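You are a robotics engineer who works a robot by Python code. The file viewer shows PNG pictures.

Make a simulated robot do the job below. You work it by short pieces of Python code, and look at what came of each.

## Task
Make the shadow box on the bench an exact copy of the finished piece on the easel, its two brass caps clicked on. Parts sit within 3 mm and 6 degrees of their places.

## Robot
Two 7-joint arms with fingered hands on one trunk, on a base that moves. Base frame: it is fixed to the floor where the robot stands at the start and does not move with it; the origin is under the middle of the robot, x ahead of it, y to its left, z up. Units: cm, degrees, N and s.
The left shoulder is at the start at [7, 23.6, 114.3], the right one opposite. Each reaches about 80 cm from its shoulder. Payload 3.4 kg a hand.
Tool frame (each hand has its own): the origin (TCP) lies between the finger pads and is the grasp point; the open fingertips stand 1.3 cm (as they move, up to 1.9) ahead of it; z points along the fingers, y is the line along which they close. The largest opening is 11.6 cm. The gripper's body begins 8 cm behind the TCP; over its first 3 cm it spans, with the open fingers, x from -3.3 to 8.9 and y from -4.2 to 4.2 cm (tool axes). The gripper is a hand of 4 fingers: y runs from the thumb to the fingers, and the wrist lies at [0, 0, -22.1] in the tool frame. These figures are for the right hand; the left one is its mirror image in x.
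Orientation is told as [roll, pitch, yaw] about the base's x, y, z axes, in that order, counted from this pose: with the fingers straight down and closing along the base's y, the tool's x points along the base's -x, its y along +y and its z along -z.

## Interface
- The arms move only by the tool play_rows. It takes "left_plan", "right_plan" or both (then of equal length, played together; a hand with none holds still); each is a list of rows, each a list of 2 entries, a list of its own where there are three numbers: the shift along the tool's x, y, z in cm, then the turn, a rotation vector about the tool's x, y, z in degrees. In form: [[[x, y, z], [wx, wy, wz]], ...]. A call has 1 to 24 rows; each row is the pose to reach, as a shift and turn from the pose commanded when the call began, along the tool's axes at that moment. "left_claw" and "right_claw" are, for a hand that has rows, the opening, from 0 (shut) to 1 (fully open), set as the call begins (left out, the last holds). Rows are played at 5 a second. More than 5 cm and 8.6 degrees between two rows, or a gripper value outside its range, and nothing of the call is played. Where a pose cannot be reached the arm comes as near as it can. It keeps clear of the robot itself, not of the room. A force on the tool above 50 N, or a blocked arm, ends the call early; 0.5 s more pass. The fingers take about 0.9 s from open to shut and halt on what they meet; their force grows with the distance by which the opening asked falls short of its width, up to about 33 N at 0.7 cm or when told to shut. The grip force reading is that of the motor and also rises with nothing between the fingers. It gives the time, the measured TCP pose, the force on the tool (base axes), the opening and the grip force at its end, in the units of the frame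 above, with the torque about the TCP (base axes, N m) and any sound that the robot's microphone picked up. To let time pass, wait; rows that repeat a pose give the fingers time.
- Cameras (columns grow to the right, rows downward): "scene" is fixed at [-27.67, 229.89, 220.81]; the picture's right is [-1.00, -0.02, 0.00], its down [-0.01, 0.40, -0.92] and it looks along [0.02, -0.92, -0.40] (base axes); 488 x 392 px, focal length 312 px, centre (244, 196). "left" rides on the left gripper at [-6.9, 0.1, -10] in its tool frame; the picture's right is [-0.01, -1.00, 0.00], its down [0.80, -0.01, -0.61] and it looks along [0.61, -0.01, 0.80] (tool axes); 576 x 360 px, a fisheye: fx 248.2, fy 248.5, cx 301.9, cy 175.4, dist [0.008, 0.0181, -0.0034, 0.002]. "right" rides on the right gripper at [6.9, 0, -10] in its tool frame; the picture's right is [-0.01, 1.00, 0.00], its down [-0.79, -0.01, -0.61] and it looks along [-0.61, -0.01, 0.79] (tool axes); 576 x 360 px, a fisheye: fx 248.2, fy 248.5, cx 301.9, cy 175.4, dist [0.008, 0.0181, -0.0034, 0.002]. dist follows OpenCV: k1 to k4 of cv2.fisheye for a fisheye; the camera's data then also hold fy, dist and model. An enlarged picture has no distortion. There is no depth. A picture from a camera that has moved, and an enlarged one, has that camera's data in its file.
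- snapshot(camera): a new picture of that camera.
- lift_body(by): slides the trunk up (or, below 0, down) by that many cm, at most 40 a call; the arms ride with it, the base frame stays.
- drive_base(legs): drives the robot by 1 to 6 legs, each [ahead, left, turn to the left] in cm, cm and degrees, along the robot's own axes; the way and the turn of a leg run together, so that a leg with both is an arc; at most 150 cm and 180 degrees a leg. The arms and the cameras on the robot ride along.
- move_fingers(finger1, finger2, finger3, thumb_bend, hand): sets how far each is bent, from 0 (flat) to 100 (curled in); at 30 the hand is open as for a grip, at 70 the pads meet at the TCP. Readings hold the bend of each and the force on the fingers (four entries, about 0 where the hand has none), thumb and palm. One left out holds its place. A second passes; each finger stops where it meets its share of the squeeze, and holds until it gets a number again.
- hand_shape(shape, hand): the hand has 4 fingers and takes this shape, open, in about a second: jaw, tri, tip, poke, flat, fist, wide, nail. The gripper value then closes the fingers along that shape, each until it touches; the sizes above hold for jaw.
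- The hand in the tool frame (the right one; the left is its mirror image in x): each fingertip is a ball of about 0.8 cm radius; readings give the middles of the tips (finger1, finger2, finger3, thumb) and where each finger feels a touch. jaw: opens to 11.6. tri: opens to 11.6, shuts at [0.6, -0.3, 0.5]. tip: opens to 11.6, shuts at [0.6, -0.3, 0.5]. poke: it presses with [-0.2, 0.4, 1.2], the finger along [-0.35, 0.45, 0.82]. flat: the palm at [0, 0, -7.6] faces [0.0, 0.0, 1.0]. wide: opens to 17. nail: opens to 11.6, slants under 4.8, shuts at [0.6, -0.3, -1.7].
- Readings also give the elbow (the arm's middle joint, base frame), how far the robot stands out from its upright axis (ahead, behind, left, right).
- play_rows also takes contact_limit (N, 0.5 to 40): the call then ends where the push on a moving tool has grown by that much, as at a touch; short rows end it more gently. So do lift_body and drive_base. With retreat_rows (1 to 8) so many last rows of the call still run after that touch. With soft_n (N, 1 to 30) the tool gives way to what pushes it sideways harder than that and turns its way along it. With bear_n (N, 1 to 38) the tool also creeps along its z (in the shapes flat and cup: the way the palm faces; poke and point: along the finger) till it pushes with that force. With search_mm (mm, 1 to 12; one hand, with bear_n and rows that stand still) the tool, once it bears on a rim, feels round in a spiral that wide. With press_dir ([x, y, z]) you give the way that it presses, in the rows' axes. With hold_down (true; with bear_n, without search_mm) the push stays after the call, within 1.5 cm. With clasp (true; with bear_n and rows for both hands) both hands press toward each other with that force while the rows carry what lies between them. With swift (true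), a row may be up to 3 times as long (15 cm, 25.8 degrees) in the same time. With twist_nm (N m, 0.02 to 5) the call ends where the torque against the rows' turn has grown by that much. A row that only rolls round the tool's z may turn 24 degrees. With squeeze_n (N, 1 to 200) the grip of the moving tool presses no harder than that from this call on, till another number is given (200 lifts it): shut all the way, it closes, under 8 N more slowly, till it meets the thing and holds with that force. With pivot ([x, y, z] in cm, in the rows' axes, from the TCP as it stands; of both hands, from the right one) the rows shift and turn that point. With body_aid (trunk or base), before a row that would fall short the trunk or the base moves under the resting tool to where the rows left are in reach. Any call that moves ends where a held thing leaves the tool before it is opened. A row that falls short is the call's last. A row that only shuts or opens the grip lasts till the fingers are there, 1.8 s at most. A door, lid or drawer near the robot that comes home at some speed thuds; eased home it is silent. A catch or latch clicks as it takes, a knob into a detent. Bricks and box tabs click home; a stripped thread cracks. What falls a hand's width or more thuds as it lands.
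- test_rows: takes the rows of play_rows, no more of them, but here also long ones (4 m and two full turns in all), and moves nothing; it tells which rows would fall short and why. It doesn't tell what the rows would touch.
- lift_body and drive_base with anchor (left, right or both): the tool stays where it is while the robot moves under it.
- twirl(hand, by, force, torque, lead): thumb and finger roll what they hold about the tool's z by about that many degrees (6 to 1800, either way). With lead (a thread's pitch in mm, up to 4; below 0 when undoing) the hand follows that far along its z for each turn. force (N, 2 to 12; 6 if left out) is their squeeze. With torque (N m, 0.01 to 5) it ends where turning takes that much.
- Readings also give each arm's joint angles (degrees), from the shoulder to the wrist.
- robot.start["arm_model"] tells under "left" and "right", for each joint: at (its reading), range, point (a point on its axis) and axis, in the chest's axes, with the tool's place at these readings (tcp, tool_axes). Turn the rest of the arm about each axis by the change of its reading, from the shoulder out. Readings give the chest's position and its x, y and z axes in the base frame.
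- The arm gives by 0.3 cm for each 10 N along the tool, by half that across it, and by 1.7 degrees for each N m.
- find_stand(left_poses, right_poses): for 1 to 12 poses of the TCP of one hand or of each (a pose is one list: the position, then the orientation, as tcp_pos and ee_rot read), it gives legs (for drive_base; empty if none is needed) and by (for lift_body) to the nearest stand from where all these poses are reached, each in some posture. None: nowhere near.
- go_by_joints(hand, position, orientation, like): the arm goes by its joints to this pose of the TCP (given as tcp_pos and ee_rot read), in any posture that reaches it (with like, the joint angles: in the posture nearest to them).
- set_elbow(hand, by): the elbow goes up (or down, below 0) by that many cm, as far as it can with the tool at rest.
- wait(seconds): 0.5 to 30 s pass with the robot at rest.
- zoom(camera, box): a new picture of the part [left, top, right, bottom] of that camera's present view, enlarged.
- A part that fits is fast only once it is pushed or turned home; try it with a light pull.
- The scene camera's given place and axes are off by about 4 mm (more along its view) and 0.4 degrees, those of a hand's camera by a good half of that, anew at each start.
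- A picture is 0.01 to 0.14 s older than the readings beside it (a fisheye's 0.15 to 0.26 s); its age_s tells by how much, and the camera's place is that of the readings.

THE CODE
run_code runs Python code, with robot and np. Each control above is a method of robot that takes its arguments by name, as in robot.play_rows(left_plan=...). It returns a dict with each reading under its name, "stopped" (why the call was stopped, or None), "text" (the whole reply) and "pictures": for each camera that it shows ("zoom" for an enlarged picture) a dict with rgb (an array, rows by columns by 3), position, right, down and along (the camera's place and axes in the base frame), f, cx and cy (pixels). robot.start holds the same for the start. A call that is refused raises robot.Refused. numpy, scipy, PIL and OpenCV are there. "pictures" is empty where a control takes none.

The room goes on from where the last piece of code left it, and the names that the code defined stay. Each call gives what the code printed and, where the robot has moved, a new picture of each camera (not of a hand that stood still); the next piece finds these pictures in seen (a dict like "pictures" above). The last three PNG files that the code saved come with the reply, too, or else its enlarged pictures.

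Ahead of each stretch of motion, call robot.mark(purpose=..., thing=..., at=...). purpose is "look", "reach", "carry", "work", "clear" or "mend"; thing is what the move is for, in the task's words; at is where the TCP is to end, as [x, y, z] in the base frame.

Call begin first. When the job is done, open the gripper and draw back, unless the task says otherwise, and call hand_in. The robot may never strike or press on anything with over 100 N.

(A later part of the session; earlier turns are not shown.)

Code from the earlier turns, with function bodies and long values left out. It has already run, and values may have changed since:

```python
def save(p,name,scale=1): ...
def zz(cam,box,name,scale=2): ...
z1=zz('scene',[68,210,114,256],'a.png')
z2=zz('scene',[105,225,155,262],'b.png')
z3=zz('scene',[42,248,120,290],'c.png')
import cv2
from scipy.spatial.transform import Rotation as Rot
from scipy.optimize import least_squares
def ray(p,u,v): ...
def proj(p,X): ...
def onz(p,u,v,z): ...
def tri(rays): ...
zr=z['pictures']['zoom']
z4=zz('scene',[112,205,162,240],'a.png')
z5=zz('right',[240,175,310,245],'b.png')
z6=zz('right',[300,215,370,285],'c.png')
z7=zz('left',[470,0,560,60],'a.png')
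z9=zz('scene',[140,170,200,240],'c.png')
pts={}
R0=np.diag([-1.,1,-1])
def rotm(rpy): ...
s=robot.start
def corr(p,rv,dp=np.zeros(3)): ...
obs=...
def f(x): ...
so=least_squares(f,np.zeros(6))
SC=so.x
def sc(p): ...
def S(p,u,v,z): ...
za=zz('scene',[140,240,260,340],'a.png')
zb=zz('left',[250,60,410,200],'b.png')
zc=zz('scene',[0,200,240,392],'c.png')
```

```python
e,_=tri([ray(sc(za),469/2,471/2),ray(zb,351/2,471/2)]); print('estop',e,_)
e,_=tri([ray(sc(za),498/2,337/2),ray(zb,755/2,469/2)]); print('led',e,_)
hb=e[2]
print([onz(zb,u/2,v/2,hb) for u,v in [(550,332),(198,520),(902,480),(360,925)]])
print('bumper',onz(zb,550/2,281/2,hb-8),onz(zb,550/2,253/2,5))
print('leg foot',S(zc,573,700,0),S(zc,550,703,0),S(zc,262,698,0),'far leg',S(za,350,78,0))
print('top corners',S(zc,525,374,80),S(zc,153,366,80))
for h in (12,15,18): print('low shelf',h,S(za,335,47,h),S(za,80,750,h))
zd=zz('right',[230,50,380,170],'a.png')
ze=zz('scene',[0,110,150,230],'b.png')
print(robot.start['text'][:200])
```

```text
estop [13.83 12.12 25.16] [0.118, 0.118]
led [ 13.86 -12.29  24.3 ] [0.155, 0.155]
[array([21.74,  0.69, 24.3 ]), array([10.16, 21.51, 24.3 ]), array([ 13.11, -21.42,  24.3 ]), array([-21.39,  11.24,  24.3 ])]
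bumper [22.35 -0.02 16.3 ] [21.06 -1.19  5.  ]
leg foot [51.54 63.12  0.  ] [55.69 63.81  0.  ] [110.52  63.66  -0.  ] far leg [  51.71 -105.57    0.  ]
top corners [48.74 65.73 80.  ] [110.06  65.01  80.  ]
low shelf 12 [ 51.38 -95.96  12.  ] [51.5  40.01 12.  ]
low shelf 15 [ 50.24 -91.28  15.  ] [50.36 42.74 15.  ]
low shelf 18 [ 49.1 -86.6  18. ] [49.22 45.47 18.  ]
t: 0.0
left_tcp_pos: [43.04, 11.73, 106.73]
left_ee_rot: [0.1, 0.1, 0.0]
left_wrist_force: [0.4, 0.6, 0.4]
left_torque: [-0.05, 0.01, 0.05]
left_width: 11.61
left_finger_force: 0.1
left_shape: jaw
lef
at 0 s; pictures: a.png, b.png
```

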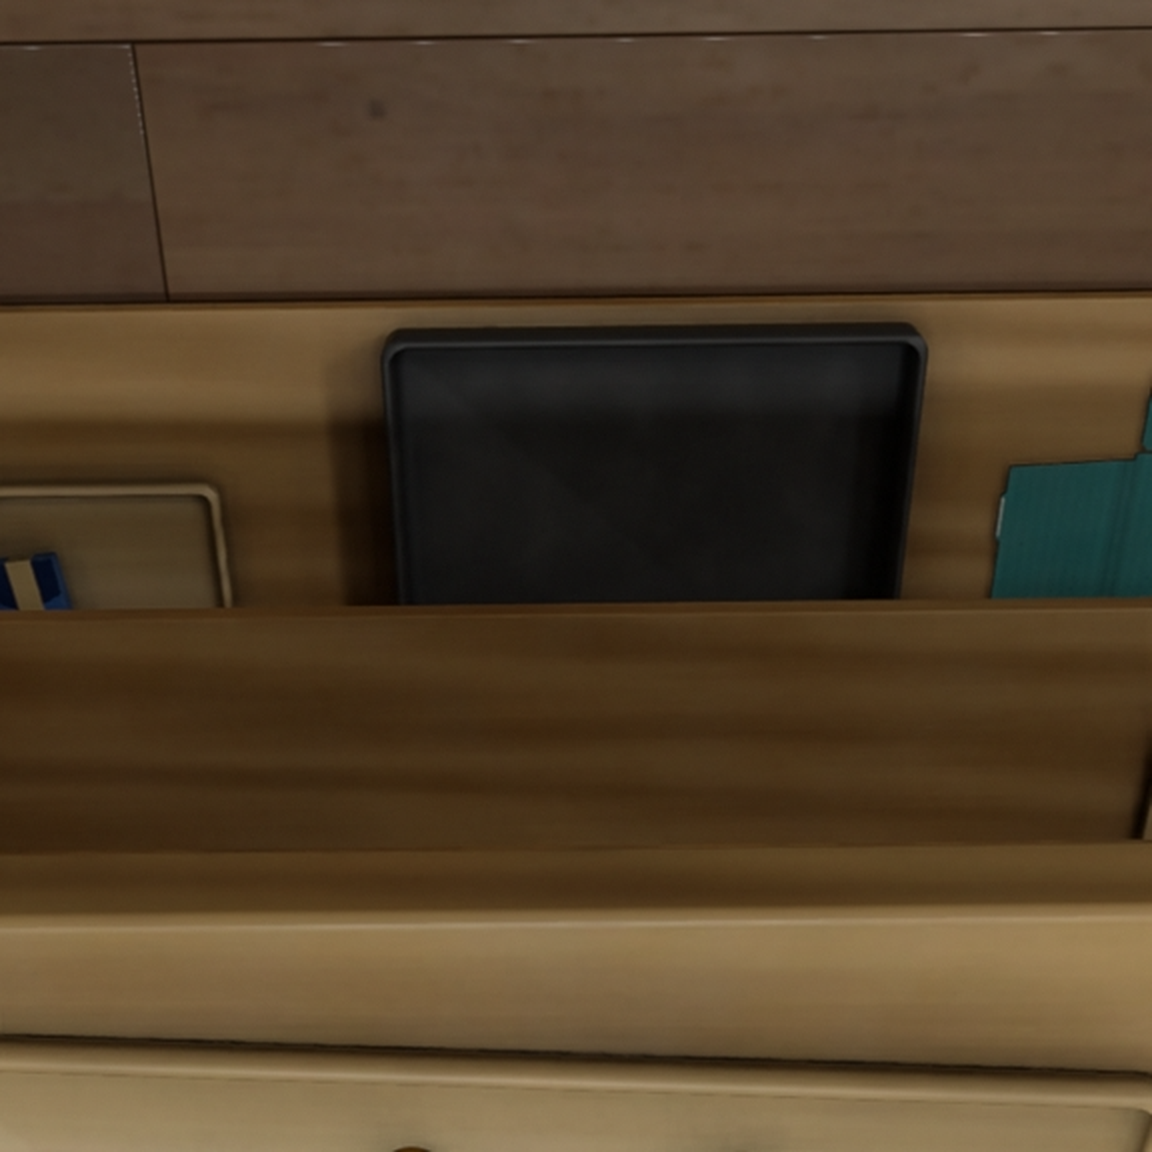

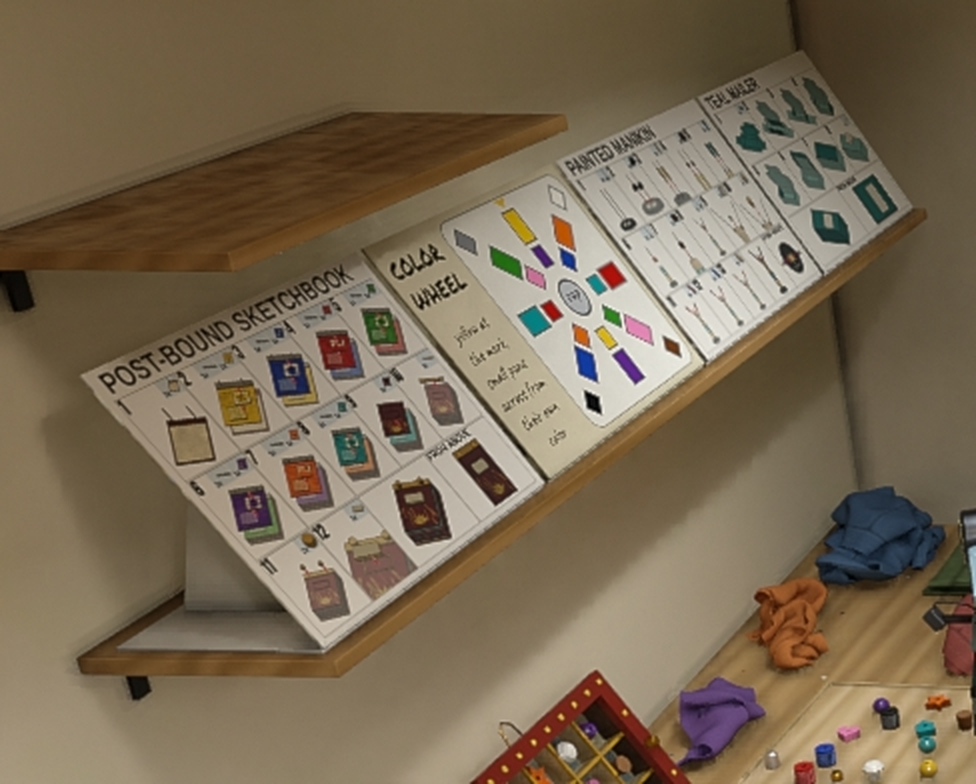

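```python
def onx(p,u,v,x):
    o,d=ray(p,u,v); return o+d*(x-o[0])/d[0]
print('wall foot',S(zc,228,784,0),S(zc,262,708,0))
for xw in (111,112,113):
    a=onx(sc(ze),79/2,660/2,xw); print(xw,'shelf back',a,'front',S(ze,335,664,a[2]),'far',S(ze,925,208,a[2]), 'bracket',onx(sc(ze),130/2,698/2,xw))
AM=robot.start['arm_model']
def fk(h,q,full=False):
    m=AM[h]; R=np.eye(3); t=np.zeros(3); P=[]
    for i in range(7):
        ax=np.array(m['axis'][i]);ax=ax/np.linalg.norm(ax); p=np.array(m['point'][i])
        P.append(R@p+t)
        Ri=Rot.from_rotvec(ax*np.radians(q[i]-m['at'][i])).as_matrix()
        t=t+R@(p-Ri@p); R=R@Ri
    Rt=R@np.array(m['tool_axes']).T; T=R@np.array(m['tcp'])+t
    return (T,Rt,P) if full else (T,Rt)
def ik(h,T,R,q0,w=0.002):
    m=AM[h]; lo=np.array(m['range'])[:,0]+1; hi=np.array(m['range'])[:,1]-1
    q0=np.clip(q0,lo+.01,hi-.01)
    def f(q):
        a,b=fk(h,q); return np.r_[a-T,Rot.from_matrix(b@R.T).as_rotvec()*20,(q-q0)*w]
    s=least_squares(f,q0,bounds=(lo,hi)); return s.x,np.linalg.norm(s.fun[:6])
for h in ('left','right'):
    T,R,P=fk(h,AM[h]['at'],True); print(T,np.linalg.norm(P[3]-P[1]),np.linalg.norm(P[5]-P[3]))
    q=np.array(AM[h]['at']);q[3]=2; T,R,P=fk(h,q,True); print('max',np.linalg.norm(P[5]-P[1]))
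```

```text
wall foot [107.56  80.39   0.  ] [109.41  65.71   0.  ]
111 shelf back [111.    64.4  137.54] front [ 87.4   64.58 137.54] far [  87.67 -110.48  137.54] bracket [111.    59.97 131.36]
112 shelf back [112.    63.2  136.94] front [ 88.23  63.39 136.94] far [  88.5  -112.94  136.94] bracket [112.    58.75 130.72]
113 shelf back [113.    62.01 136.34] front [ 89.06  62.2  136.34] far [  89.33 -115.39  136.34] bracket [113.    57.53 130.08]
[42.49 11.88 -7.4 ] 27.49489770848402 30.479606296669914
max 57.779916735345715
[ 34.71 -25.63 -10.16] 27.4987890642479 30.48668561847942
max 57.791687021193354
at 0 s; pictures: none, as the robot has not moved
```

```python
import time
it0={'green':(183,196,81.4),'cap1':(243,170,81.8),'gear':(362,181,81.4),'cork':(233,252,82.7),'star':(160,291,81.5),'house':(259,285,81.6),'tealbead':(328,277,82.5),'yellow':(419,251,82.5),'knob':(419,314,82.7),'cap2':(416,340,81.8),'black':(240,340,82.8),'purple':(193,353,82.5),'heart':(285,358,81.6),'blue':(368,375,82.8),'red':(424,381,82.8),'thimble':(372,408,82.7)}
P0={k:onz(zr,*v) for k,v in it0.items()}
for k,v in P0.items(): print(k,v)
print('tray',[onz(zr,u,v,80.8) for u,v in [(57,120),(520,135),(432,407),(120,403)]])
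def Rz(a): return Rot.from_euler('z',a,degrees=True).as_matrix()
def ikw(h,stand,zs,pos,rpy,q0):
    Rb=Rz(stand[2]); T=Rb.T@(np.array(pos,float)-np.array([stand[0],stand[1],zs])); R=Rb.T@rotm(rpy)
    return ik(h,T,R,q0)
for stand in [(21,5,30),(23,0,15),(21,5,45)]:
    print(stand)
    for pos in [P0['thimble'],P0['gear'],P0['green'],P0['purple'],(76,15.5,82),(65,20,82),(58,3.5,82),(69,-1,82)]:
        out=[]
        for yaw in (-23,22,67):
            q,e=ikw('right',stand,114.4,pos,[0,0,yaw],np.array(AM['right']['at']))
            out.append(f"{np.round(q).astype(int)} {e:.1f}")
        print(np.round(pos,0),*out)
```

```text
green [ 59.16 -33.85  81.4 ]
cap1 [ 56.38 -29.33  81.8 ]
gear [ 57.84 -21.01  81.4 ]
cork [ 63.71 -30.45  82.7 ]
star [ 69.76 -36.97  81.5 ]
house [ 68.95 -28.77  81.6 ]
tealbead [ 66.91 -23.24  82.5 ]
yellow [ 63.97 -16.46  82.5 ]
knob [ 71.43 -15.64  82.7 ]
cap2 [ 76.41 -15.19  81.8 ]
black [ 74.75 -30.59  82.8 ]
purple [ 77.1 -34.9  82.5]
heart [ 79.38 -26.83  81.6 ]
blue [ 80.28 -19.28  82.8 ]
red [ 81.33 -14.07  82.8 ]
thimble [ 86.21 -18.5   82.7 ]
tray [array([ 52.72, -41.58,  80.8 ]), array([ 54.28, -10.42,  80.8 ]), array([ 89.6 , -11.93,  80.8 ]), array([ 88.46, -43.76,  80.8 ])]
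(21, 5, 30)
[ 86. -19.  83.] [ 53  76 -61  76 -97  81 142] 0.0 [ 53  76 -62  76 -96  81  97] 0.0 [ 54  76 -63  76 -96  81  52] 0.0
[ 58. -21.  81.] [  61  126  -99  143 -107   57  164] 0.0 [  57  125  -96  143 -106   55  120] 0.0 [  53  125  -93  143 -106   53   75] 0.0
[ 59. -34.  81.] [  69  137 -105  125  -94   57  130] 0.0 [  68  137 -105  125  -94   57   85] 0.0 [  67  137 -105  125  -93   56   40] 0.0
[ 77. -35.  82.] [ 59 105 -85  87 -80  65 124] 0.0 [ 60 105 -86  87 -81  66  79] 0.0 [ 60 104 -86  87 -81  66  34] 0.0
[76. 16. 82.] [  42   18  -32   81 -144  109  171] 0.0 [  65   35  -71   81 -111   90  141] 0.0 [  67   36  -74   81 -109   89   96] 0.0
[65 20 82] [  25    3  -26   98 -163  114  171] 2.5 [  62   30  -74   96 -114   94  161] 0.0 [  65   30  -78   96 -111   91  116] 0.0
[58.  4. 82.] [ -11   25  -11  140 -154  114  171] 2.9 [  47   65  -70  136 -115   90  167] 0.0 [  51   65  -73  136 -115   88  122] 0.0
[69 -1 82] [   8   40   -9  120 -135  114  171] 0.0 [  50   73  -66  120 -107   83  144] 0.0 [  52   73  -68  120 -107   83   99] 0.0
(23, 0, 15)
[ 86. -19.  83.] [  65   45  -66   66 -108   88  146] 0.0 [  67   45  -69   66 -107   87  101] 0.0 [  68   45  -71   66 -105   87   56] 0.0
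[ 58. -21.  81.] [ 121  100 -146  141 -111   76  171] 1.7 [  47   91  -74  141 -111   73  137] 0.0 [  47   91  -74  141 -111   73   92] 0.0
[ 59. -34.  81.] [  56  111  -86  132 -101   61  152] 0.0 [  55  111  -85  132 -100   61  107] 0.0 [  53  111  -84  132 -100   60   62] 0.0
[ 77. -35.  82.] [ 52  79 -63  90 -97  79 138] 0.0 [ 52  79 -64  90 -97  79  93] 0.0 [ 52  79 -64  90 -97  79  48] 0.0
[76. 16. 82.] [  64   -7  -58   46 -133   94  171] 0.0 [  73   -3  -79   46 -110   86  131] 0.0 [  74   -3  -81   46 -108   86   86] 0.0
[65 20 82] [  43  -19  -39   64 -163  108  171] 1.4 [  69   -4  -82   66 -113   90  152] 0.0 [  71   -4  -84   66 -110   89  107] 0.0
[58.  4. 82.] [   9   11  -37  122 -163  114  171] 3.7 [  58   31  -78  118 -117   97  165] 0.0 [  62   32  -82  118 -115   94  121] 0.0
[69 -1 82] [  31   21  -37  104 -142  114  171] 0.5 [  61   38  -73  103 -113   93  144] 0.0 [  63   39  -77  103 -111   91  100] 0.0
(21, 5, 45)
[ 86. -19.  83.] [ 57 103 -83  85 -80  66 139] 0.0 [ 58 103 -84  85 -81  67  94] 0.0 [ 59 103 -84  85 -81  67  49] 0.0
[ 58. -21.  81.] [  45  146 -108  143 -101   34  154] 0.2 [  45  146 -108  143 -101   34  109] 0.2 [  45  146 -108  143 -101   34   64] 0.2
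[ 59. -34.  81.] [  40  146 -114  121  -64   28  107] 0.0 [  40  146 -114  121  -64   28   62] 0.0 [  40  146 -114  121  -64   28   17] 0.0
[ 77. -35.  82.] [  79  127 -105   88  -82   66  116] 0.0 [  81  127 -106   88  -83   67   71] 0.0 [  82  128 -106   88  -84   68   26] 0.0
[76. 16. 82.] [  21   30   -9  100 -145  114  171] 0.5 [  55   62  -64  100 -107   87  148] 0.0 [  56   62  -66  100 -106   86  103] 0.0
[65 20 82] [   7   12   -8  117 -163  114  171] 3.7 [  54   53  -67  113 -112   91  168] 0.0 [  57   54  -70  113 -111   90  124] 0.0
[58.  4. 82.] [-27 146 -20 141 -48  13 171] 4.7 [  46   88  -74  143 -110   76  170] 1.8 [  46   88  -74  143 -110   76  125] 1.8
[69 -1 82] [-28 146 -25 130 -53  17 171] 0.6 [  53  101  -78  131 -102   67  146] 0.0 [  52  101  -78  131 -101   67  101] 0.0
at 0 s; pictures: none, as the robot has not moved
```

```python
V0={'right':robot.start['pictures']['right'],'left':robot.start['pictures']['left']}
# keep sharp tiles of the tray from the start pose for later triangulation
T0=[robot.zoom(camera='right',box=b)['pictures']['zoom'] for b in ([235,170,305,240],[290,170,360,240],[235,215,305,285],[295,215,365,285])]
robot.mark(purpose='reach',thing='trinkets on the tray and the shadow box',at=[64.5,-11,104])
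r=robot.drive_base(legs=[[22.5,-2,20]])
print(r['text'])
```

```text
t: 2.0
left_tcp_pos: [58.91, 27.77, 107.01]
left_ee_rot: [0.1, -0.1, 20.0]
left_wrist_force: [0.3, -0.3, -0.3]
left_torque: [0.01, 0.04, 0.01]
left_width: 11.61
left_finger_force: 0.1
left_shape: jaw
left_bend: [30.0, 30.0, 30.0, 30.0]
left_finger forces: [0.0, 0.0, 0.1, 0.1, 0.0, 0.0]
left_fingertips: [[-1.9, 6.66, 0.46], [1.86, 6.62, 0.46], [1.95, -6.59, 0.56], [-1.93, -6.65, 0.53]]
left_joint angles: [90.4, 34.0, -64.1, 103.6, -83.2, 115.3, -18.8]
left_elbow: [39.34, 47.24, 115.61]
right_tcp_pos: [64.41, -10.21, 104.11]
right_ee_rot: [0.0, -0.1, 20.0]
right_wrist_force: [0.3, -1.1, -0.5]
right_torque: [-0.04, 0.01, 0.01]
right_width: 11.63
right_finger_force: 0.1
right_shape: jaw
right_bend: [30.0, 30.0, 30.0, 30.0]
right_finger forces: [0.0, 0.0, 0.1, 0.0, 0.0, 0.0]
right_fingertips: [[1.82, 6.58, 0.44], [-1.92, 6.56, 0.48], [-1.88, -6.64, 0.45], [1.86, -6.63, 0.5]]
right_joint angles: [73.6, 68.0, -47.2, 128.5, -77.2, 115.1, 151.1]
right_elbow: [57.68, -36.58, 113.04]
trunk travel left (down, up): [-65.0, 29.0]
robot x, y, heading: [22.97, 1.63, 20.1]
stands out: [52.2, 26.3, 43.8, 55.6]
chest position: [22.83, 1.79, 114.29]
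chest axes: [[0.9395, 0.3426, -0.0005], [-0.3426, 0.9395, 0.001], [0.0008, -0.0008, 1.0]]
at 2 s; pictures: scene, right, left, 028_zoom.png, 029_zoom.png, 030_zoom.png
```

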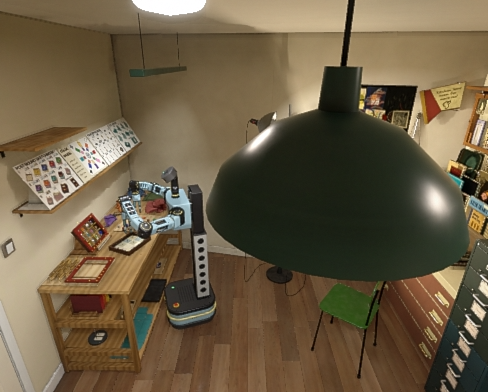

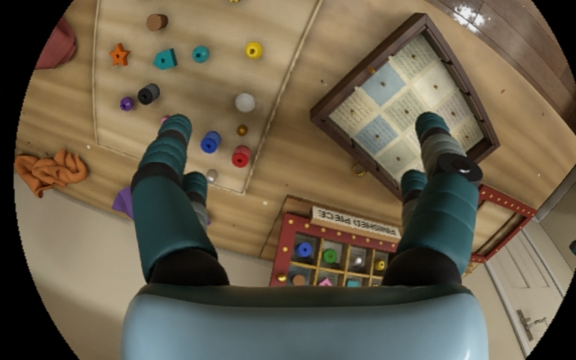

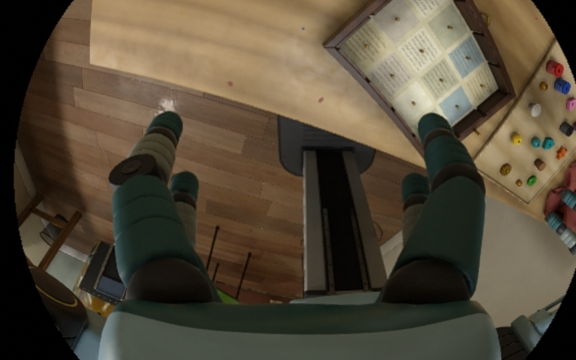

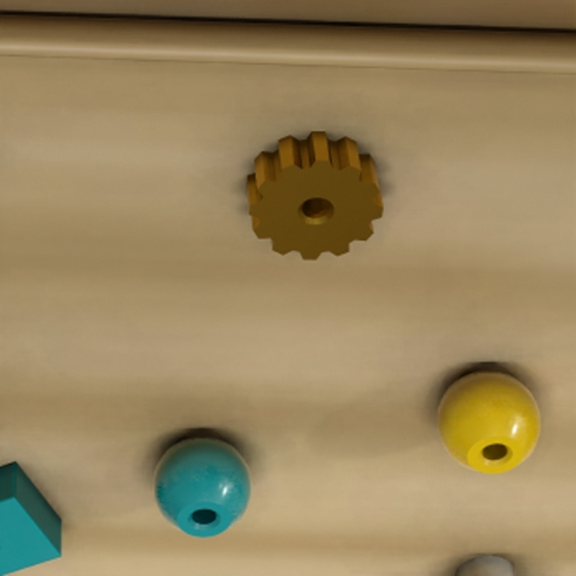

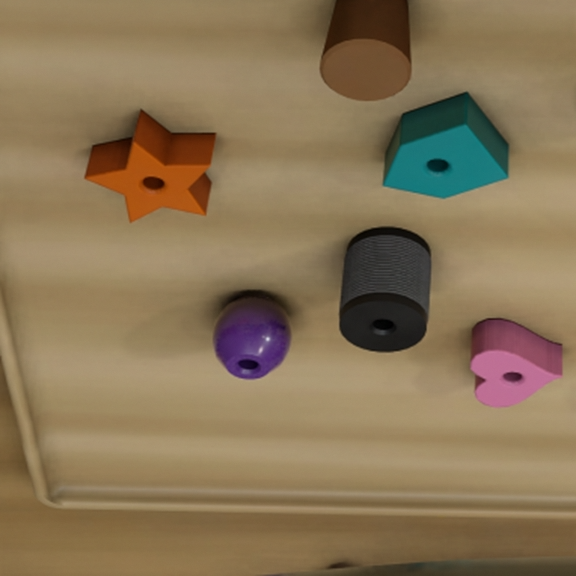

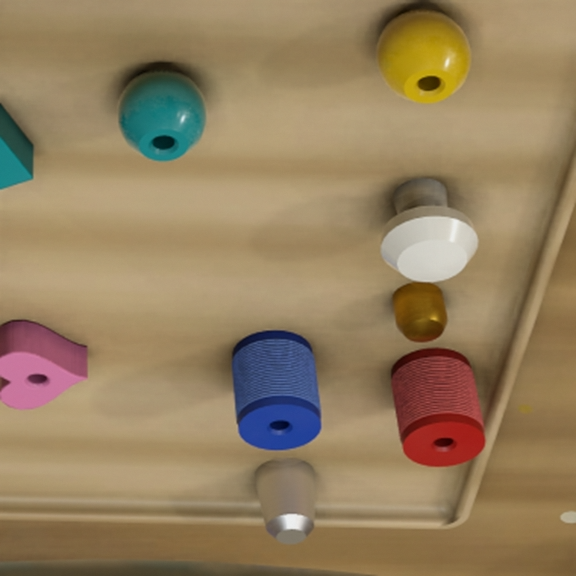

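```python
r1=r
V1=dict(seen)
def Z(cam,box): return robot.zoom(camera=cam,box=[float(b) for b in box])['pictures']['zoom']
e1=zz('right',[270,195,400,300],'a.png')
b1=zz('right',[310,10,500,190],'b.png')
l1=zz('left',[320,0,520,160],'c.png')
for h in ('left','right'):
    p=seen[h]; T=np.array(r[h+'_tcp_pos']); R=rotm(r[h+'_ee_rot'])
    p0=V0[h]; Ta=np.array(robot.start[h+'_tcp_pos']); Ra=rotm(robot.start[h+'_ee_rot'])
    print(h,R.T@(p['position']-T),Ra.T@(p0['position']-Ta))
    np.set_printoptions(precision=4)
    print(np.array([R.T@p[k] for k in('right','down','along')]),np.array([Ra.T@p0[k] for k in('right','down','along')]))
    np.set_printoptions(precision=2)
print(r['right_tcp_pos'],r['right_ee_rot'])
```

```text
left [-6.75 -0.03 -9.81] [-6.92  0.01 -9.86]
[[-0.0097 -1.      0.0009]
 [ 0.7936 -0.0082 -0.6084]
 [ 0.6083 -0.0052  0.7937]] [[-0.0084 -1.     -0.0007]
 [ 0.7961 -0.0062 -0.6051]
 [ 0.605  -0.0056  0.7961]]
right [ 6.83  0.   -9.93] [  6.96   0.17 -10.11]
[[-0.007   1.     -0.0027]
 [-0.7947 -0.0072 -0.6069]
 [-0.6069 -0.0021  0.7948]] [[-0.0081  1.     -0.0018]
 [-0.7949 -0.0076 -0.6067]
 [-0.6067 -0.0034  0.7949]]
[64.41, -10.21, 104.11] [0.0, -0.1, 20.0]
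at 2 s; pictures: a.png, b.png, c.png
```

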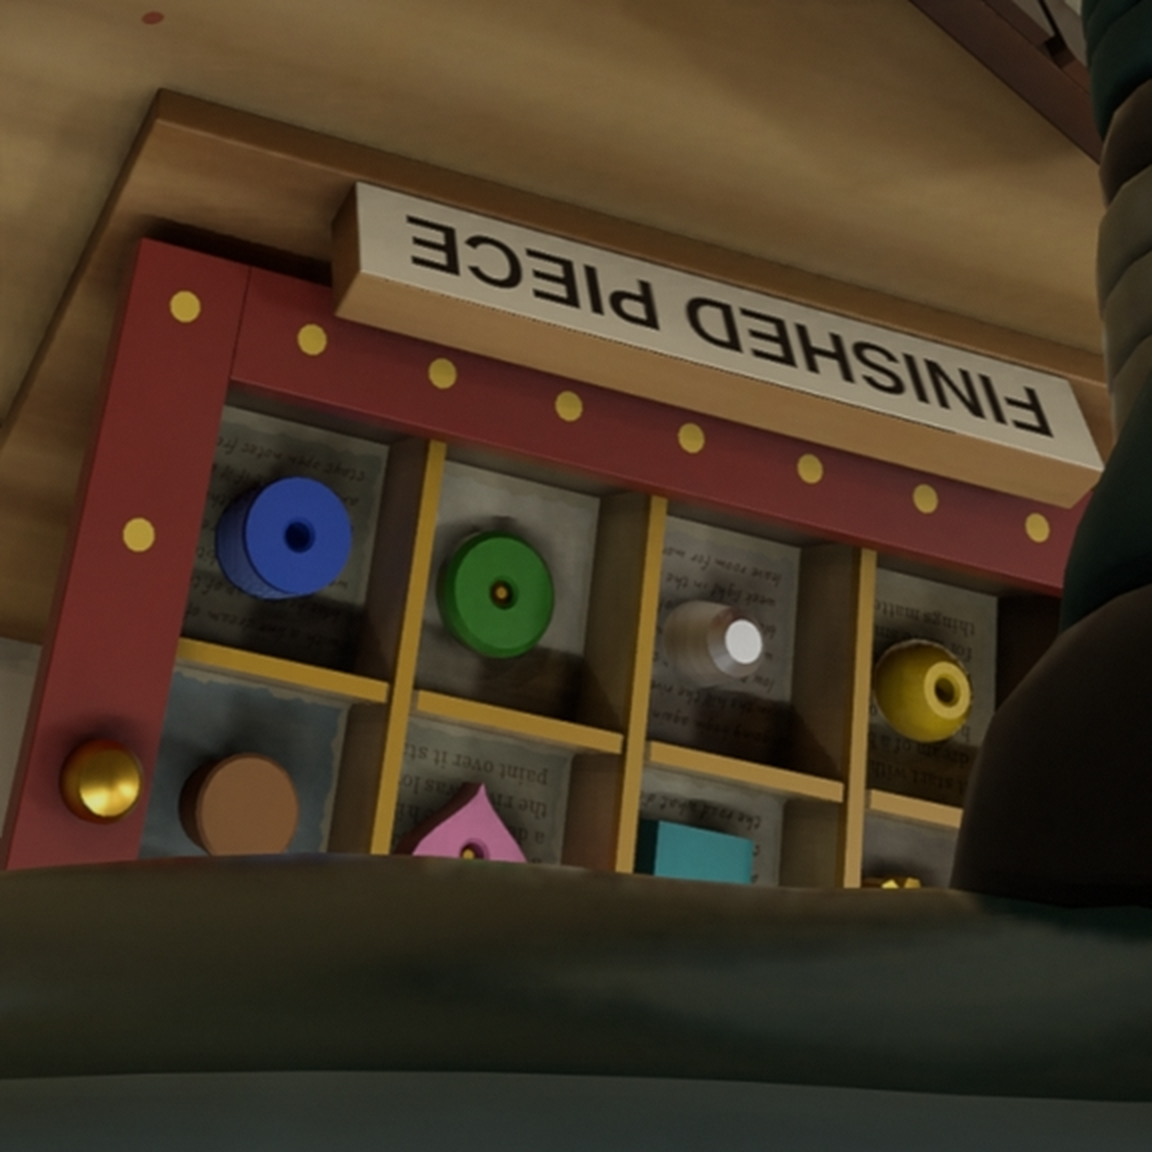

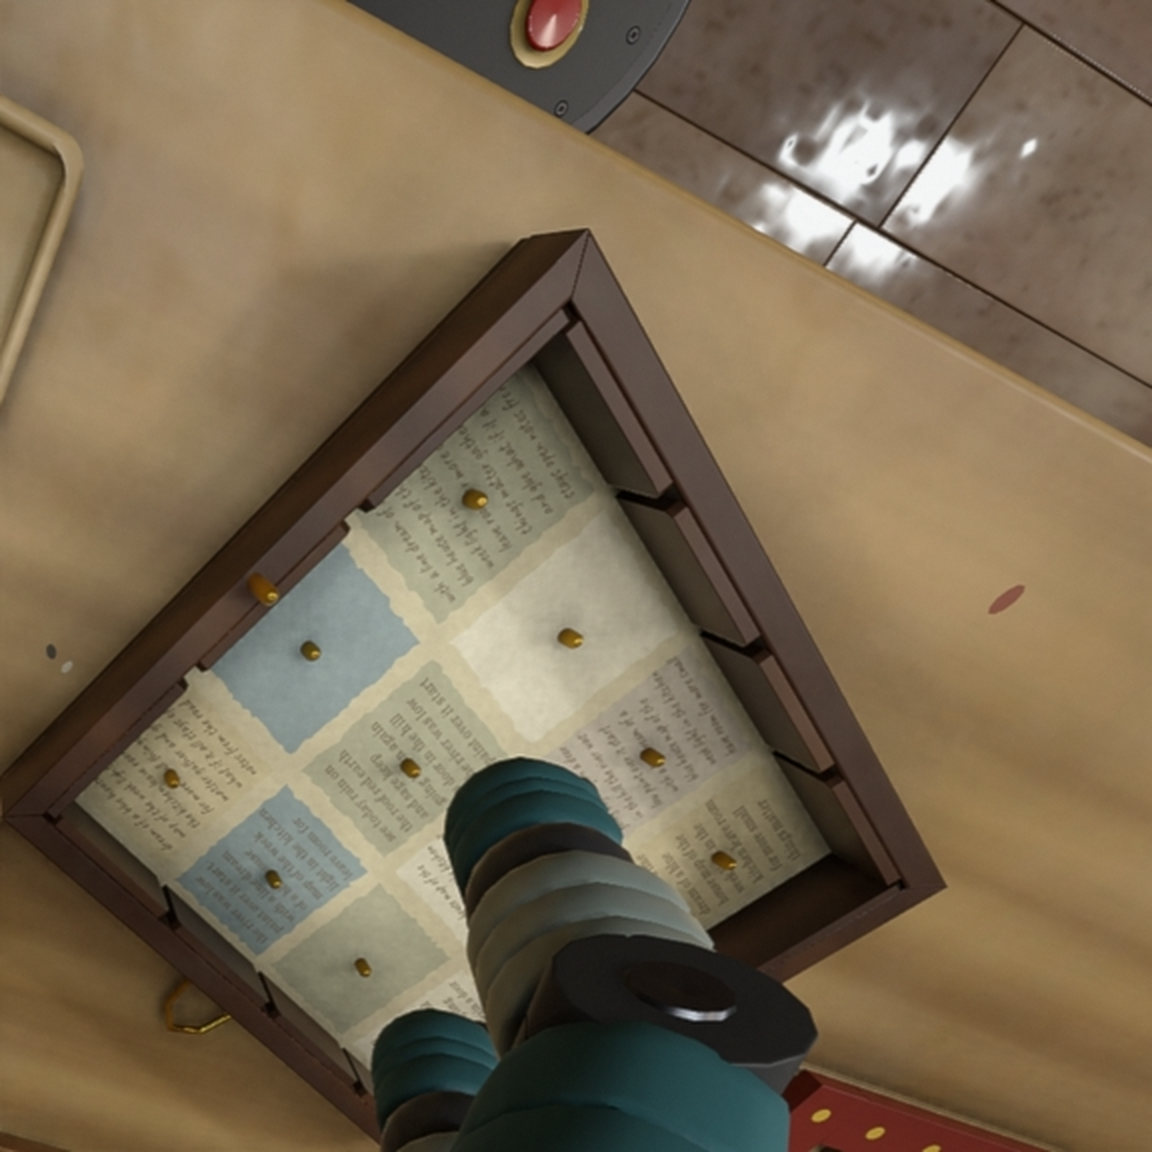

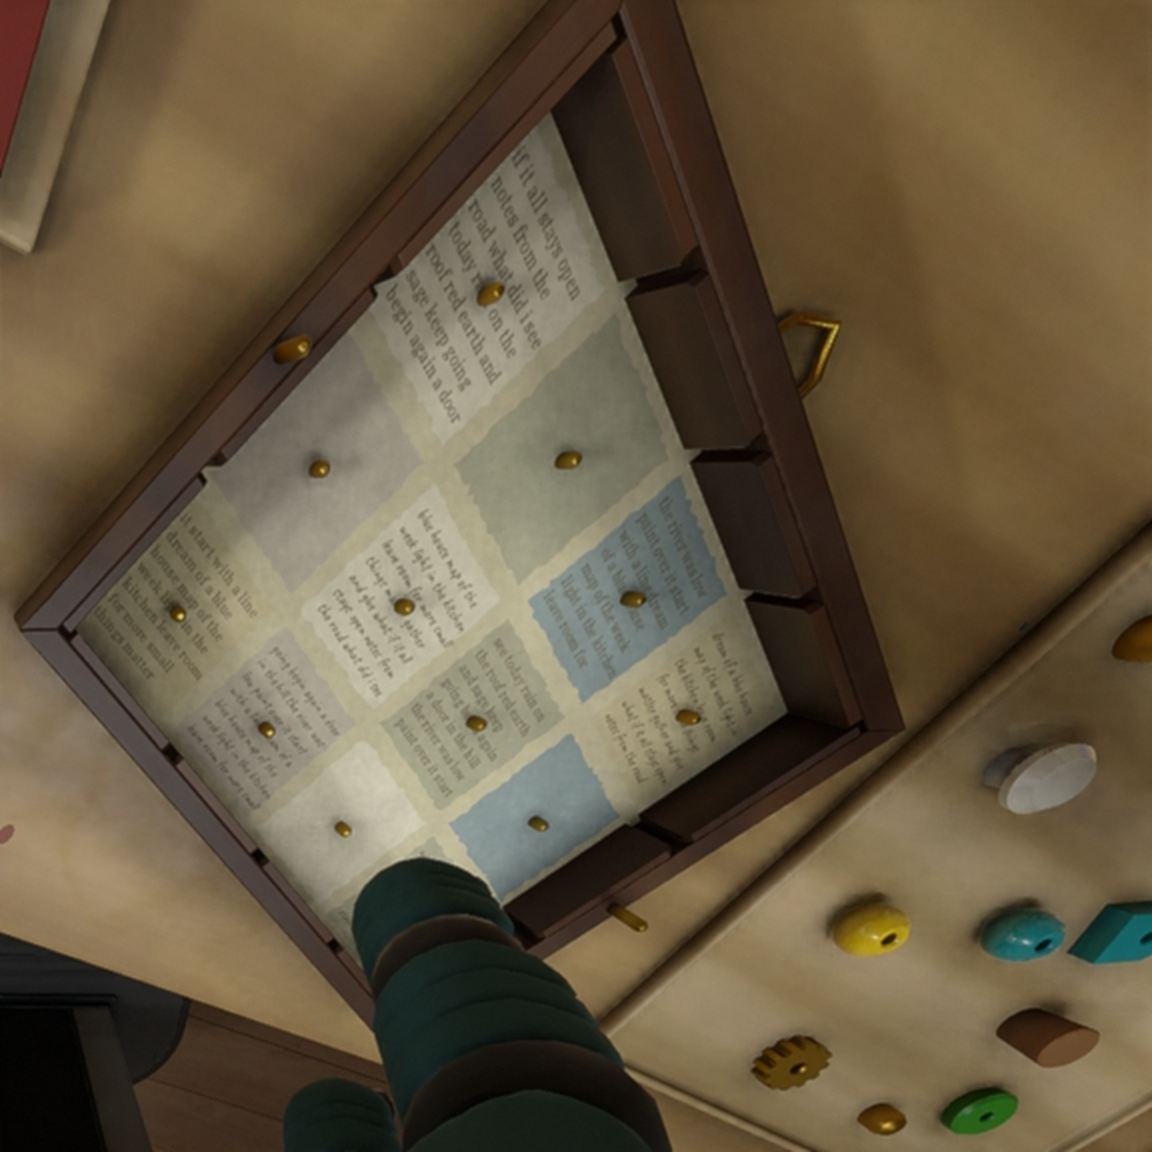

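```python
from PIL import ImageDraw
def ZW(cam,X,half=48,p=None):
    p=p or robot.snapshot(camera=cam)['pictures'][cam]
    u,v=proj(p,X)[0]; H,W=p['rgb'].shape[:2]
    u=np.clip(u,half,W-half); v=np.clip(v,half,H-half)
    return Z(cam,[u-half,v-half,u+half,v+half])
def ortho(p,O,a,b,ha,hb,res=0.02):
    # picture's right = a, picture's down = b
    s=np.arange(-ha,ha,res)+res/2; t=np.arange(-hb,hb,res)+res/2
    G=np.array(O,float)+s[None,:,None]*np.array(a,float)+t[:,None,None]*np.array(b,float)
    uv=proj(p,G.reshape(-1,3)).reshape(len(t),len(s),2).astype(np.float32)
    return cv2.remap(p['rgb'],uv[...,0]-0.5,uv[...,1]-0.5,cv2.INTER_CUBIC)
def tile(ims,n):
    h=max(i.shape[0] for i in ims);w=max(i.shape[1] for i in ims)
    rows=(len(ims)+n-1)//n; out=np.zeros((rows*h,n*w,3),np.uint8)
    for k,i in enumerate(ims): out[k//n*h:k//n*h+i.shape[0],k%n*w:k%n*w+i.shape[1]]=i
    return out
pr=seen['right']; pl=seen['left']
T1=[ZW('right',X,48,pr) for X in ([60,-31,81],[62,-20,81],[73,-32,81],[74,-18,81],[82,-19,81])]
B1=[ZW('right',X,48,pr) for X in ([60,3,81],[68,1,81],[63,14,81],[73,8,81])]
BL1=[ZW('left',X,48,pl) for X in ([62,4,81],[69,2,81],[65,16,81],[73,13,81])]
TL1=[ZW('left',X,48,pl) for X in ([62,-24,81],[75,-20,81])]
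save(tile([t['rgb'] for t in T1[:4]],2),'a.png'); save(tile([t['rgb'] for t in B1],2),'b.png'); save(tile([t['rgb'] for t in BL1],2),'c.png')
```

```text
at 2 s; pictures: a.png, b.png, c.png
```

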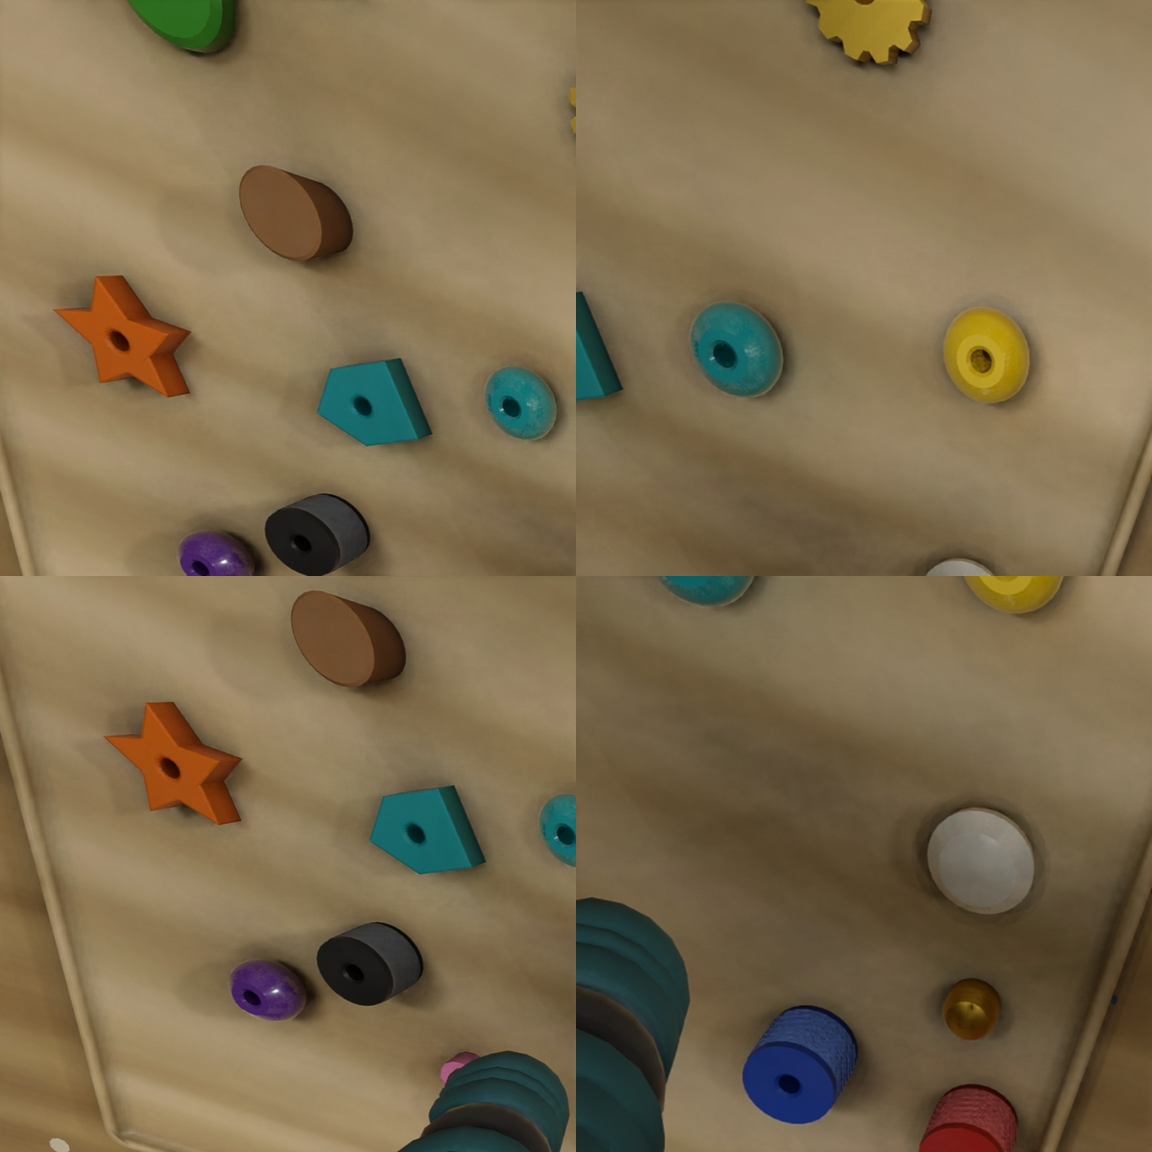

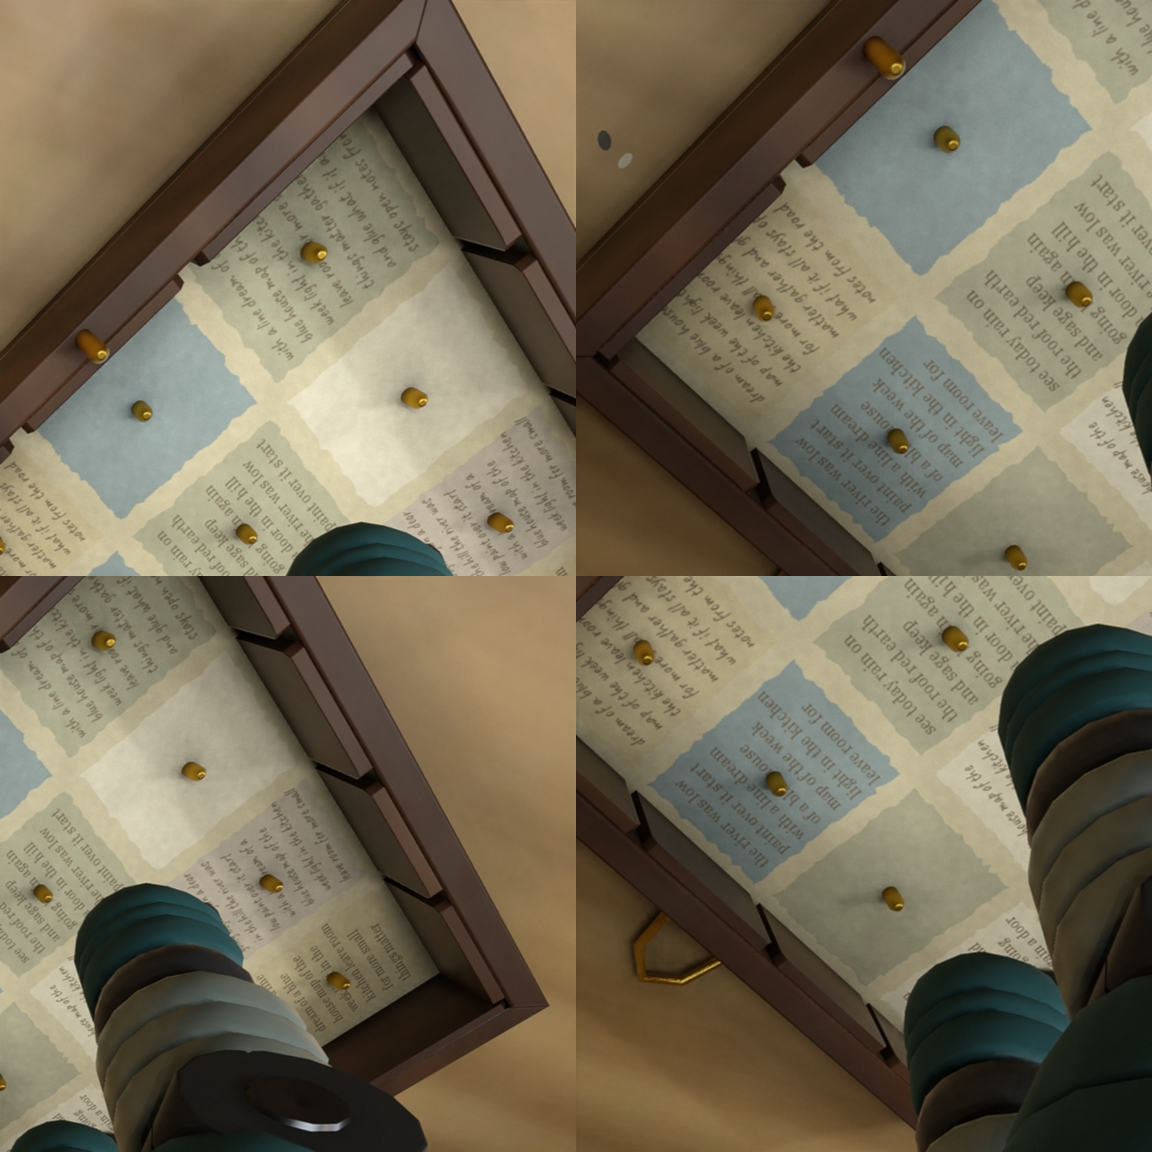

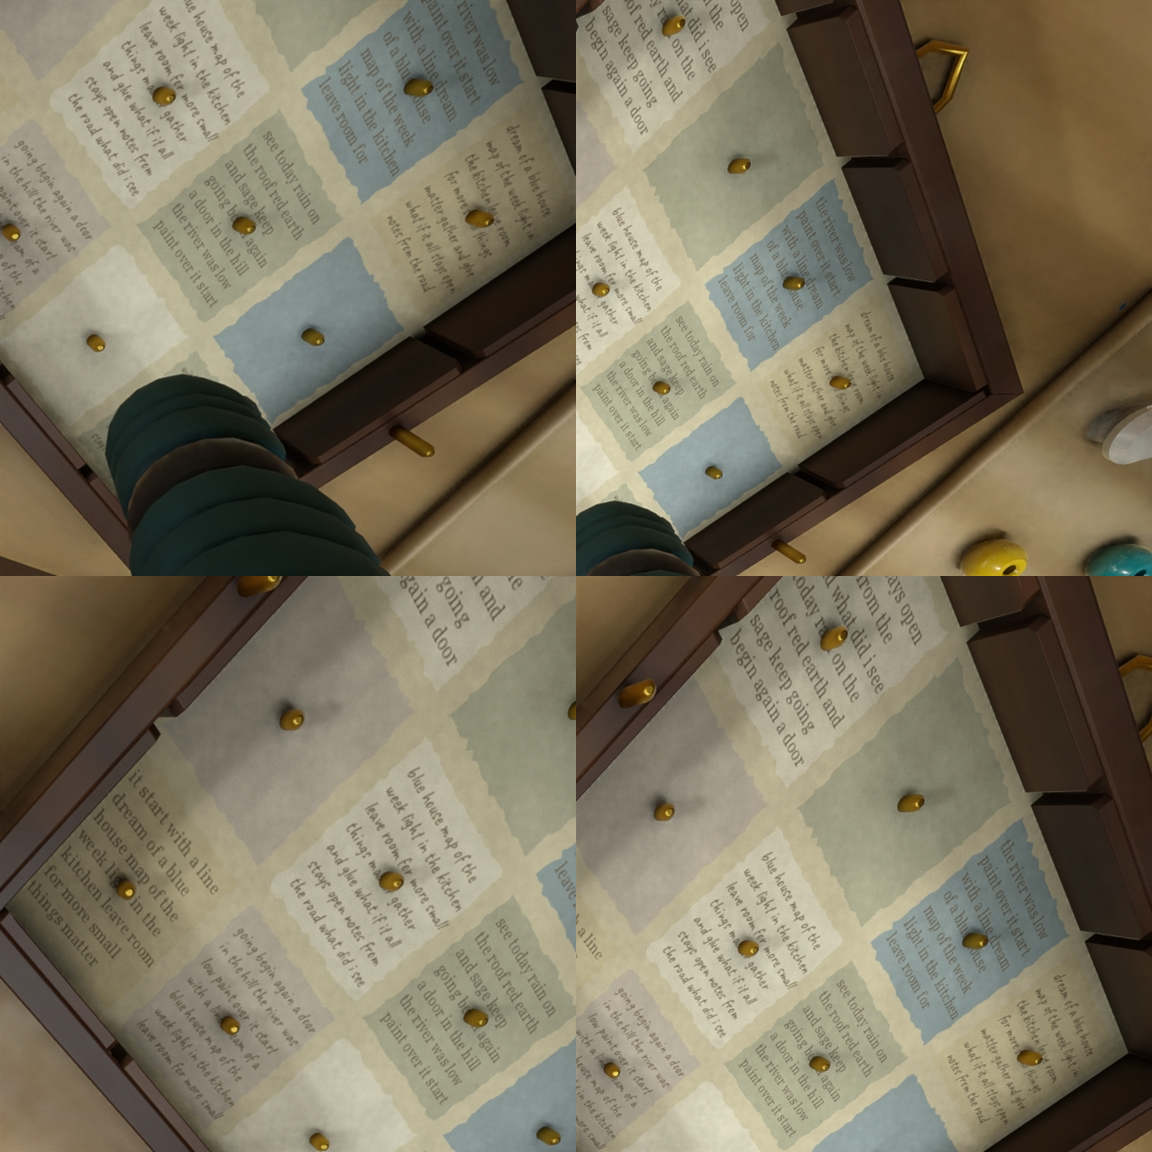

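```python
OBS=[]  # (view, cam, pic, name, u, v)
def ob(view,cam,p,d,s=1.0,off=(0,0)):
    for n,(u,v) in d.items(): OBS.append((view,cam,p,n,(u-off[0])/s,(v-off[1])/s))
ob('R0','right',z5,{'green':(318.5,431.5),'cork':(639,786),'star':(176,1037),'house':(797,998),'hA':(677,1039),'hB':(714,953),'hC':(857,905),'hD':(951,1020),'hE':(808,1067),'s1':(26,1022),'s2':(133,944),'s3':(301,993),'s4':(291,1104),'s5':(125,1119),'hCb':(861,834),'s3b':(312,925)},2)
ob('R0','right',z6,{'tealbead':(249,285),'yellow':(775,167),'knob':(781,517),'blue':(478,847),'red':(805,880),'thimble':(500,1064)},2)
ob('R0','right',T0[1],{'gear':(316,211)}); ob('R0','right',T0[2],{'purple':(248,366),'black':(384,327),'heart':(513,378)})
ob('R1','right',T1[0],{'cork':(281,213),'star':(119,341),'house':(362,406),'tealbead':(510,406),'black':(301,543),'hA':(317,412),'hB':(331,368),'hC':(385,360),'hD':(416,437),'hE':(367,446),'s1':(53,309),'s2':(96,277),'s3':(175,333),'s4':(169,397),'s5':(100,383),'hCb':(401,358),'s3b':(191,331)})
ob('R1','right',T1[1],{'tealbead':(722,353),'yellow':(980,360)},1,(576,0))
ob('R1','right',T1[2],{'purple':(250,997),'black':(353,972)},1,(0,576))
ob('R1','right',T1[3],{'knob':(980,862),'blue':(789,1084)},1,(576,576))
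ob('L0','left',z7,{'gear':(628,705),'yellow':(738,252),'green':(1097,644),'postR':(162,388)},2)
# pins: p<row><col>, row 0 = far, col 0 = left
ob('R1','right',B1[0],{'p23':(320,255),'p22':(421,400),'p13':(147,414),'p12':(252,538),'postR':(101,354)})
ob('R1','right',B1[1],{'p03':(767,314),'p02':(902,448),'p01':(1021,564)},1,(576,0))
ob('R1','right',B1[2],{'p21':(278,887),'p20':(345,985)},1,(0,576))
ob('L1','left',BL1[0],{'p11':(168,97),'p02':(426,88),'p03':(487,219),'p12':(250,227),'p13':(319,340),'p22':(99,346),'postR':(429,452)})
ob('L1','left',BL1[2],{'p10':(297,719),'p20':(129,890),'p21':(233,1027)},1,(0,576))
ob('L1','left',BL1[3],{'p00':(841,634),'p01':(917,801)},1,(576,576))
ob('L1','left',l1,{'yellow':(891,939),'tealbead':(1044,943),'gear':(800,1069),'green':(988,1114),'cork':(1067,1046),'knob':(1054,781)},2)
def camfix(p,m):
    # m: rotation (rad) and shift (cm) in the camera's own axes
    A=np.stack([p['right'],p['down'],p['along']],1); U,_,Vt=np.linalg.svd(A); A=U@Vt
    B=A@Rot.from_rotvec(m[:3]).as_matrix(); q=dict(p)
    q['right'],q['down'],q['along']=B[:,0],B[:,1],B[:,2]; q['position']=np.array(p['position'])+A@m[3:6]
    return q
def boxaxes(ang):
    a=np.radians(ang); return np.array([np.cos(a),np.sin(a),0]),np.array([-np.sin(a),np.cos(a),0])   # up of picture, left of picture
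def pinpos(n,b):
    up,lf=boxaxes(b[3]); return np.array(b[:3])+up*(1-int(n[1]))*b[4]+lf*(1.5-int(n[2]))*b[4]
def ispin(n): return n[0]=='p' and n[1].isdigit()
def BA(sv=0.06,sr=0.04,verbose=True):
    views=sorted({o[0] for o in OBS}); cnt={}
    for o in OBS: cnt.setdefault(o[3],set()).add(o[0])
    names=[n for n in cnt if not ispin(n) and len(cnt[n])>1]
    use=[o for o in OBS if ispin(o[3]) or o[3] in names]
    X0=[tri([ray(o[2],o[4],o[5]) for o in use if o[3]==n])[0] for n in names]
    x0=np.r_[np.zeros(12),[67,9.1,81.2,-22.9,6],np.zeros(6*len(views)),np.ravel(X0)]
    def unp(x): return {'right':x[:6],'left':x[6:12]},x[12:17],dict(zip(views,x[17:17+6*len(views)].reshape(-1,6))),dict(zip(names,x[17+6*len(views):].reshape(-1,3)))
    def f(x,det=False):
        M,b,Vv,X=unp(x); r=[]; cache={}
        for v,c,p,n,u,w in use:
            if id(p) not in cache: cache[id(p)]=camfix(p,M[c]+Vv[v])
            P=pinpos(n,b) if ispin(n) else X[n]
            r.append((proj(cache[id(p)],P)[0]-[u,w])/1.2)
        if det: return r
        pri=np.r_[[np.radians(.25)]*3,[.25]*3]; pv=np.r_[[np.radians(sr)]*3,[sv]*3]
        return np.r_[np.ravel(r),M['right']/pri,M['left']/pri,np.ravel([Vv[v]/pv for v in views])]
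    s=least_squares(f,x0,loss='soft_l1',f_scale=2,x_scale='jac'); M,b,Vv,X=unp(s.x)
    cov=np.linalg.pinv(s.jac.T@s.jac); sd=np.sqrt(np.diag(cov))
    if verbose:
        for c,i in (('right',0),('left',6)): print(c,np.degrees(M[c][:3]),M[c][3:],'sd',np.degrees(sd[i:i+3]),sd[i+3:i+6])
        print('box',np.round(b,3),sd[12:17])
        for v in views: print(v,np.degrees(Vv[v][:3]),Vv[v][3:])
        r=f(s.x,True); print('rms',np.sqrt(np.mean(np.square(r)))*1.2,[(o[0],o[3],np.round(e*1.2,1)) for o,e in zip(use,r) if np.linalg.norm(e)>2.5])
    return M,b,Vv,X
M,BX,VV,LM=BA()
for n in LM: print(n,LM[n])
```

```text
right [ 0.09 -0.09  0.02] [ 0.17  0.44 -0.03] sd [0.12 0.14 0.14] [0.24 0.24 0.19]
left [ 0.11 -0.01  0.04] [ 0.35 -0.02  0.31] sd [0.15 0.14 0.16] [0.19 0.18 0.23]
box [ 66.43   9.54  82.22 -22.77   5.9 ] [0.22 0.2  0.24 0.16 0.02]
L0 [-0.01  0.    0.01] [0.01 0.04 0.03]
L1 [ 0.01 -0.   -0.01] [ 0.01 -0.04 -0.01]
R0 [-0.02 -0.01  0.  ] [-0.02  0.05 -0.01]
R1 [ 0.02  0.01 -0.  ] [ 0.02 -0.03  0.01]
rms 0.6488948096698277 [('R1', 's3', array([-3.8,  1.2]))]
green [ 59.11 -33.69  82.08]
cork [ 63.61 -30.27  83.37]
star [ 69.61 -36.75  82.23]
house [ 68.92 -28.72  82.23]
hA [ 69.68 -30.29  82.26]
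hB [ 67.99 -29.72  82.25]
hC [ 67.08 -27.87  82.26]
hD [ 69.3  -26.77  82.3 ]
hE [ 70.33 -28.63  82.21]
s1 [ 69.27 -38.63  82.26]
s2 [ 67.76 -37.03  82.24]
s3 [ 68.78 -35.01  82.16]
s4 [ 71.   -35.43  82.23]
s5 [ 71.29 -37.66  82.24]
hCb [ 67.13 -27.87  81.08]
s3b [ 68.78 -35.06  81.11]
tealbead [ 66.82 -23.22  83.18]
yellow [ 64.59 -16.41  83.13]
knob [ 71.57 -15.54  83.39]
blue [ 79.73 -19.38  83.58]
gear [ 57.77 -20.93  82.16]
purple [ 77.06 -34.77  83.18]
black [ 74.33 -30.46  83.71]
postR [61.47 -2.28 86.26]
at 2 s; pictures: none, as the robot has not moved
```

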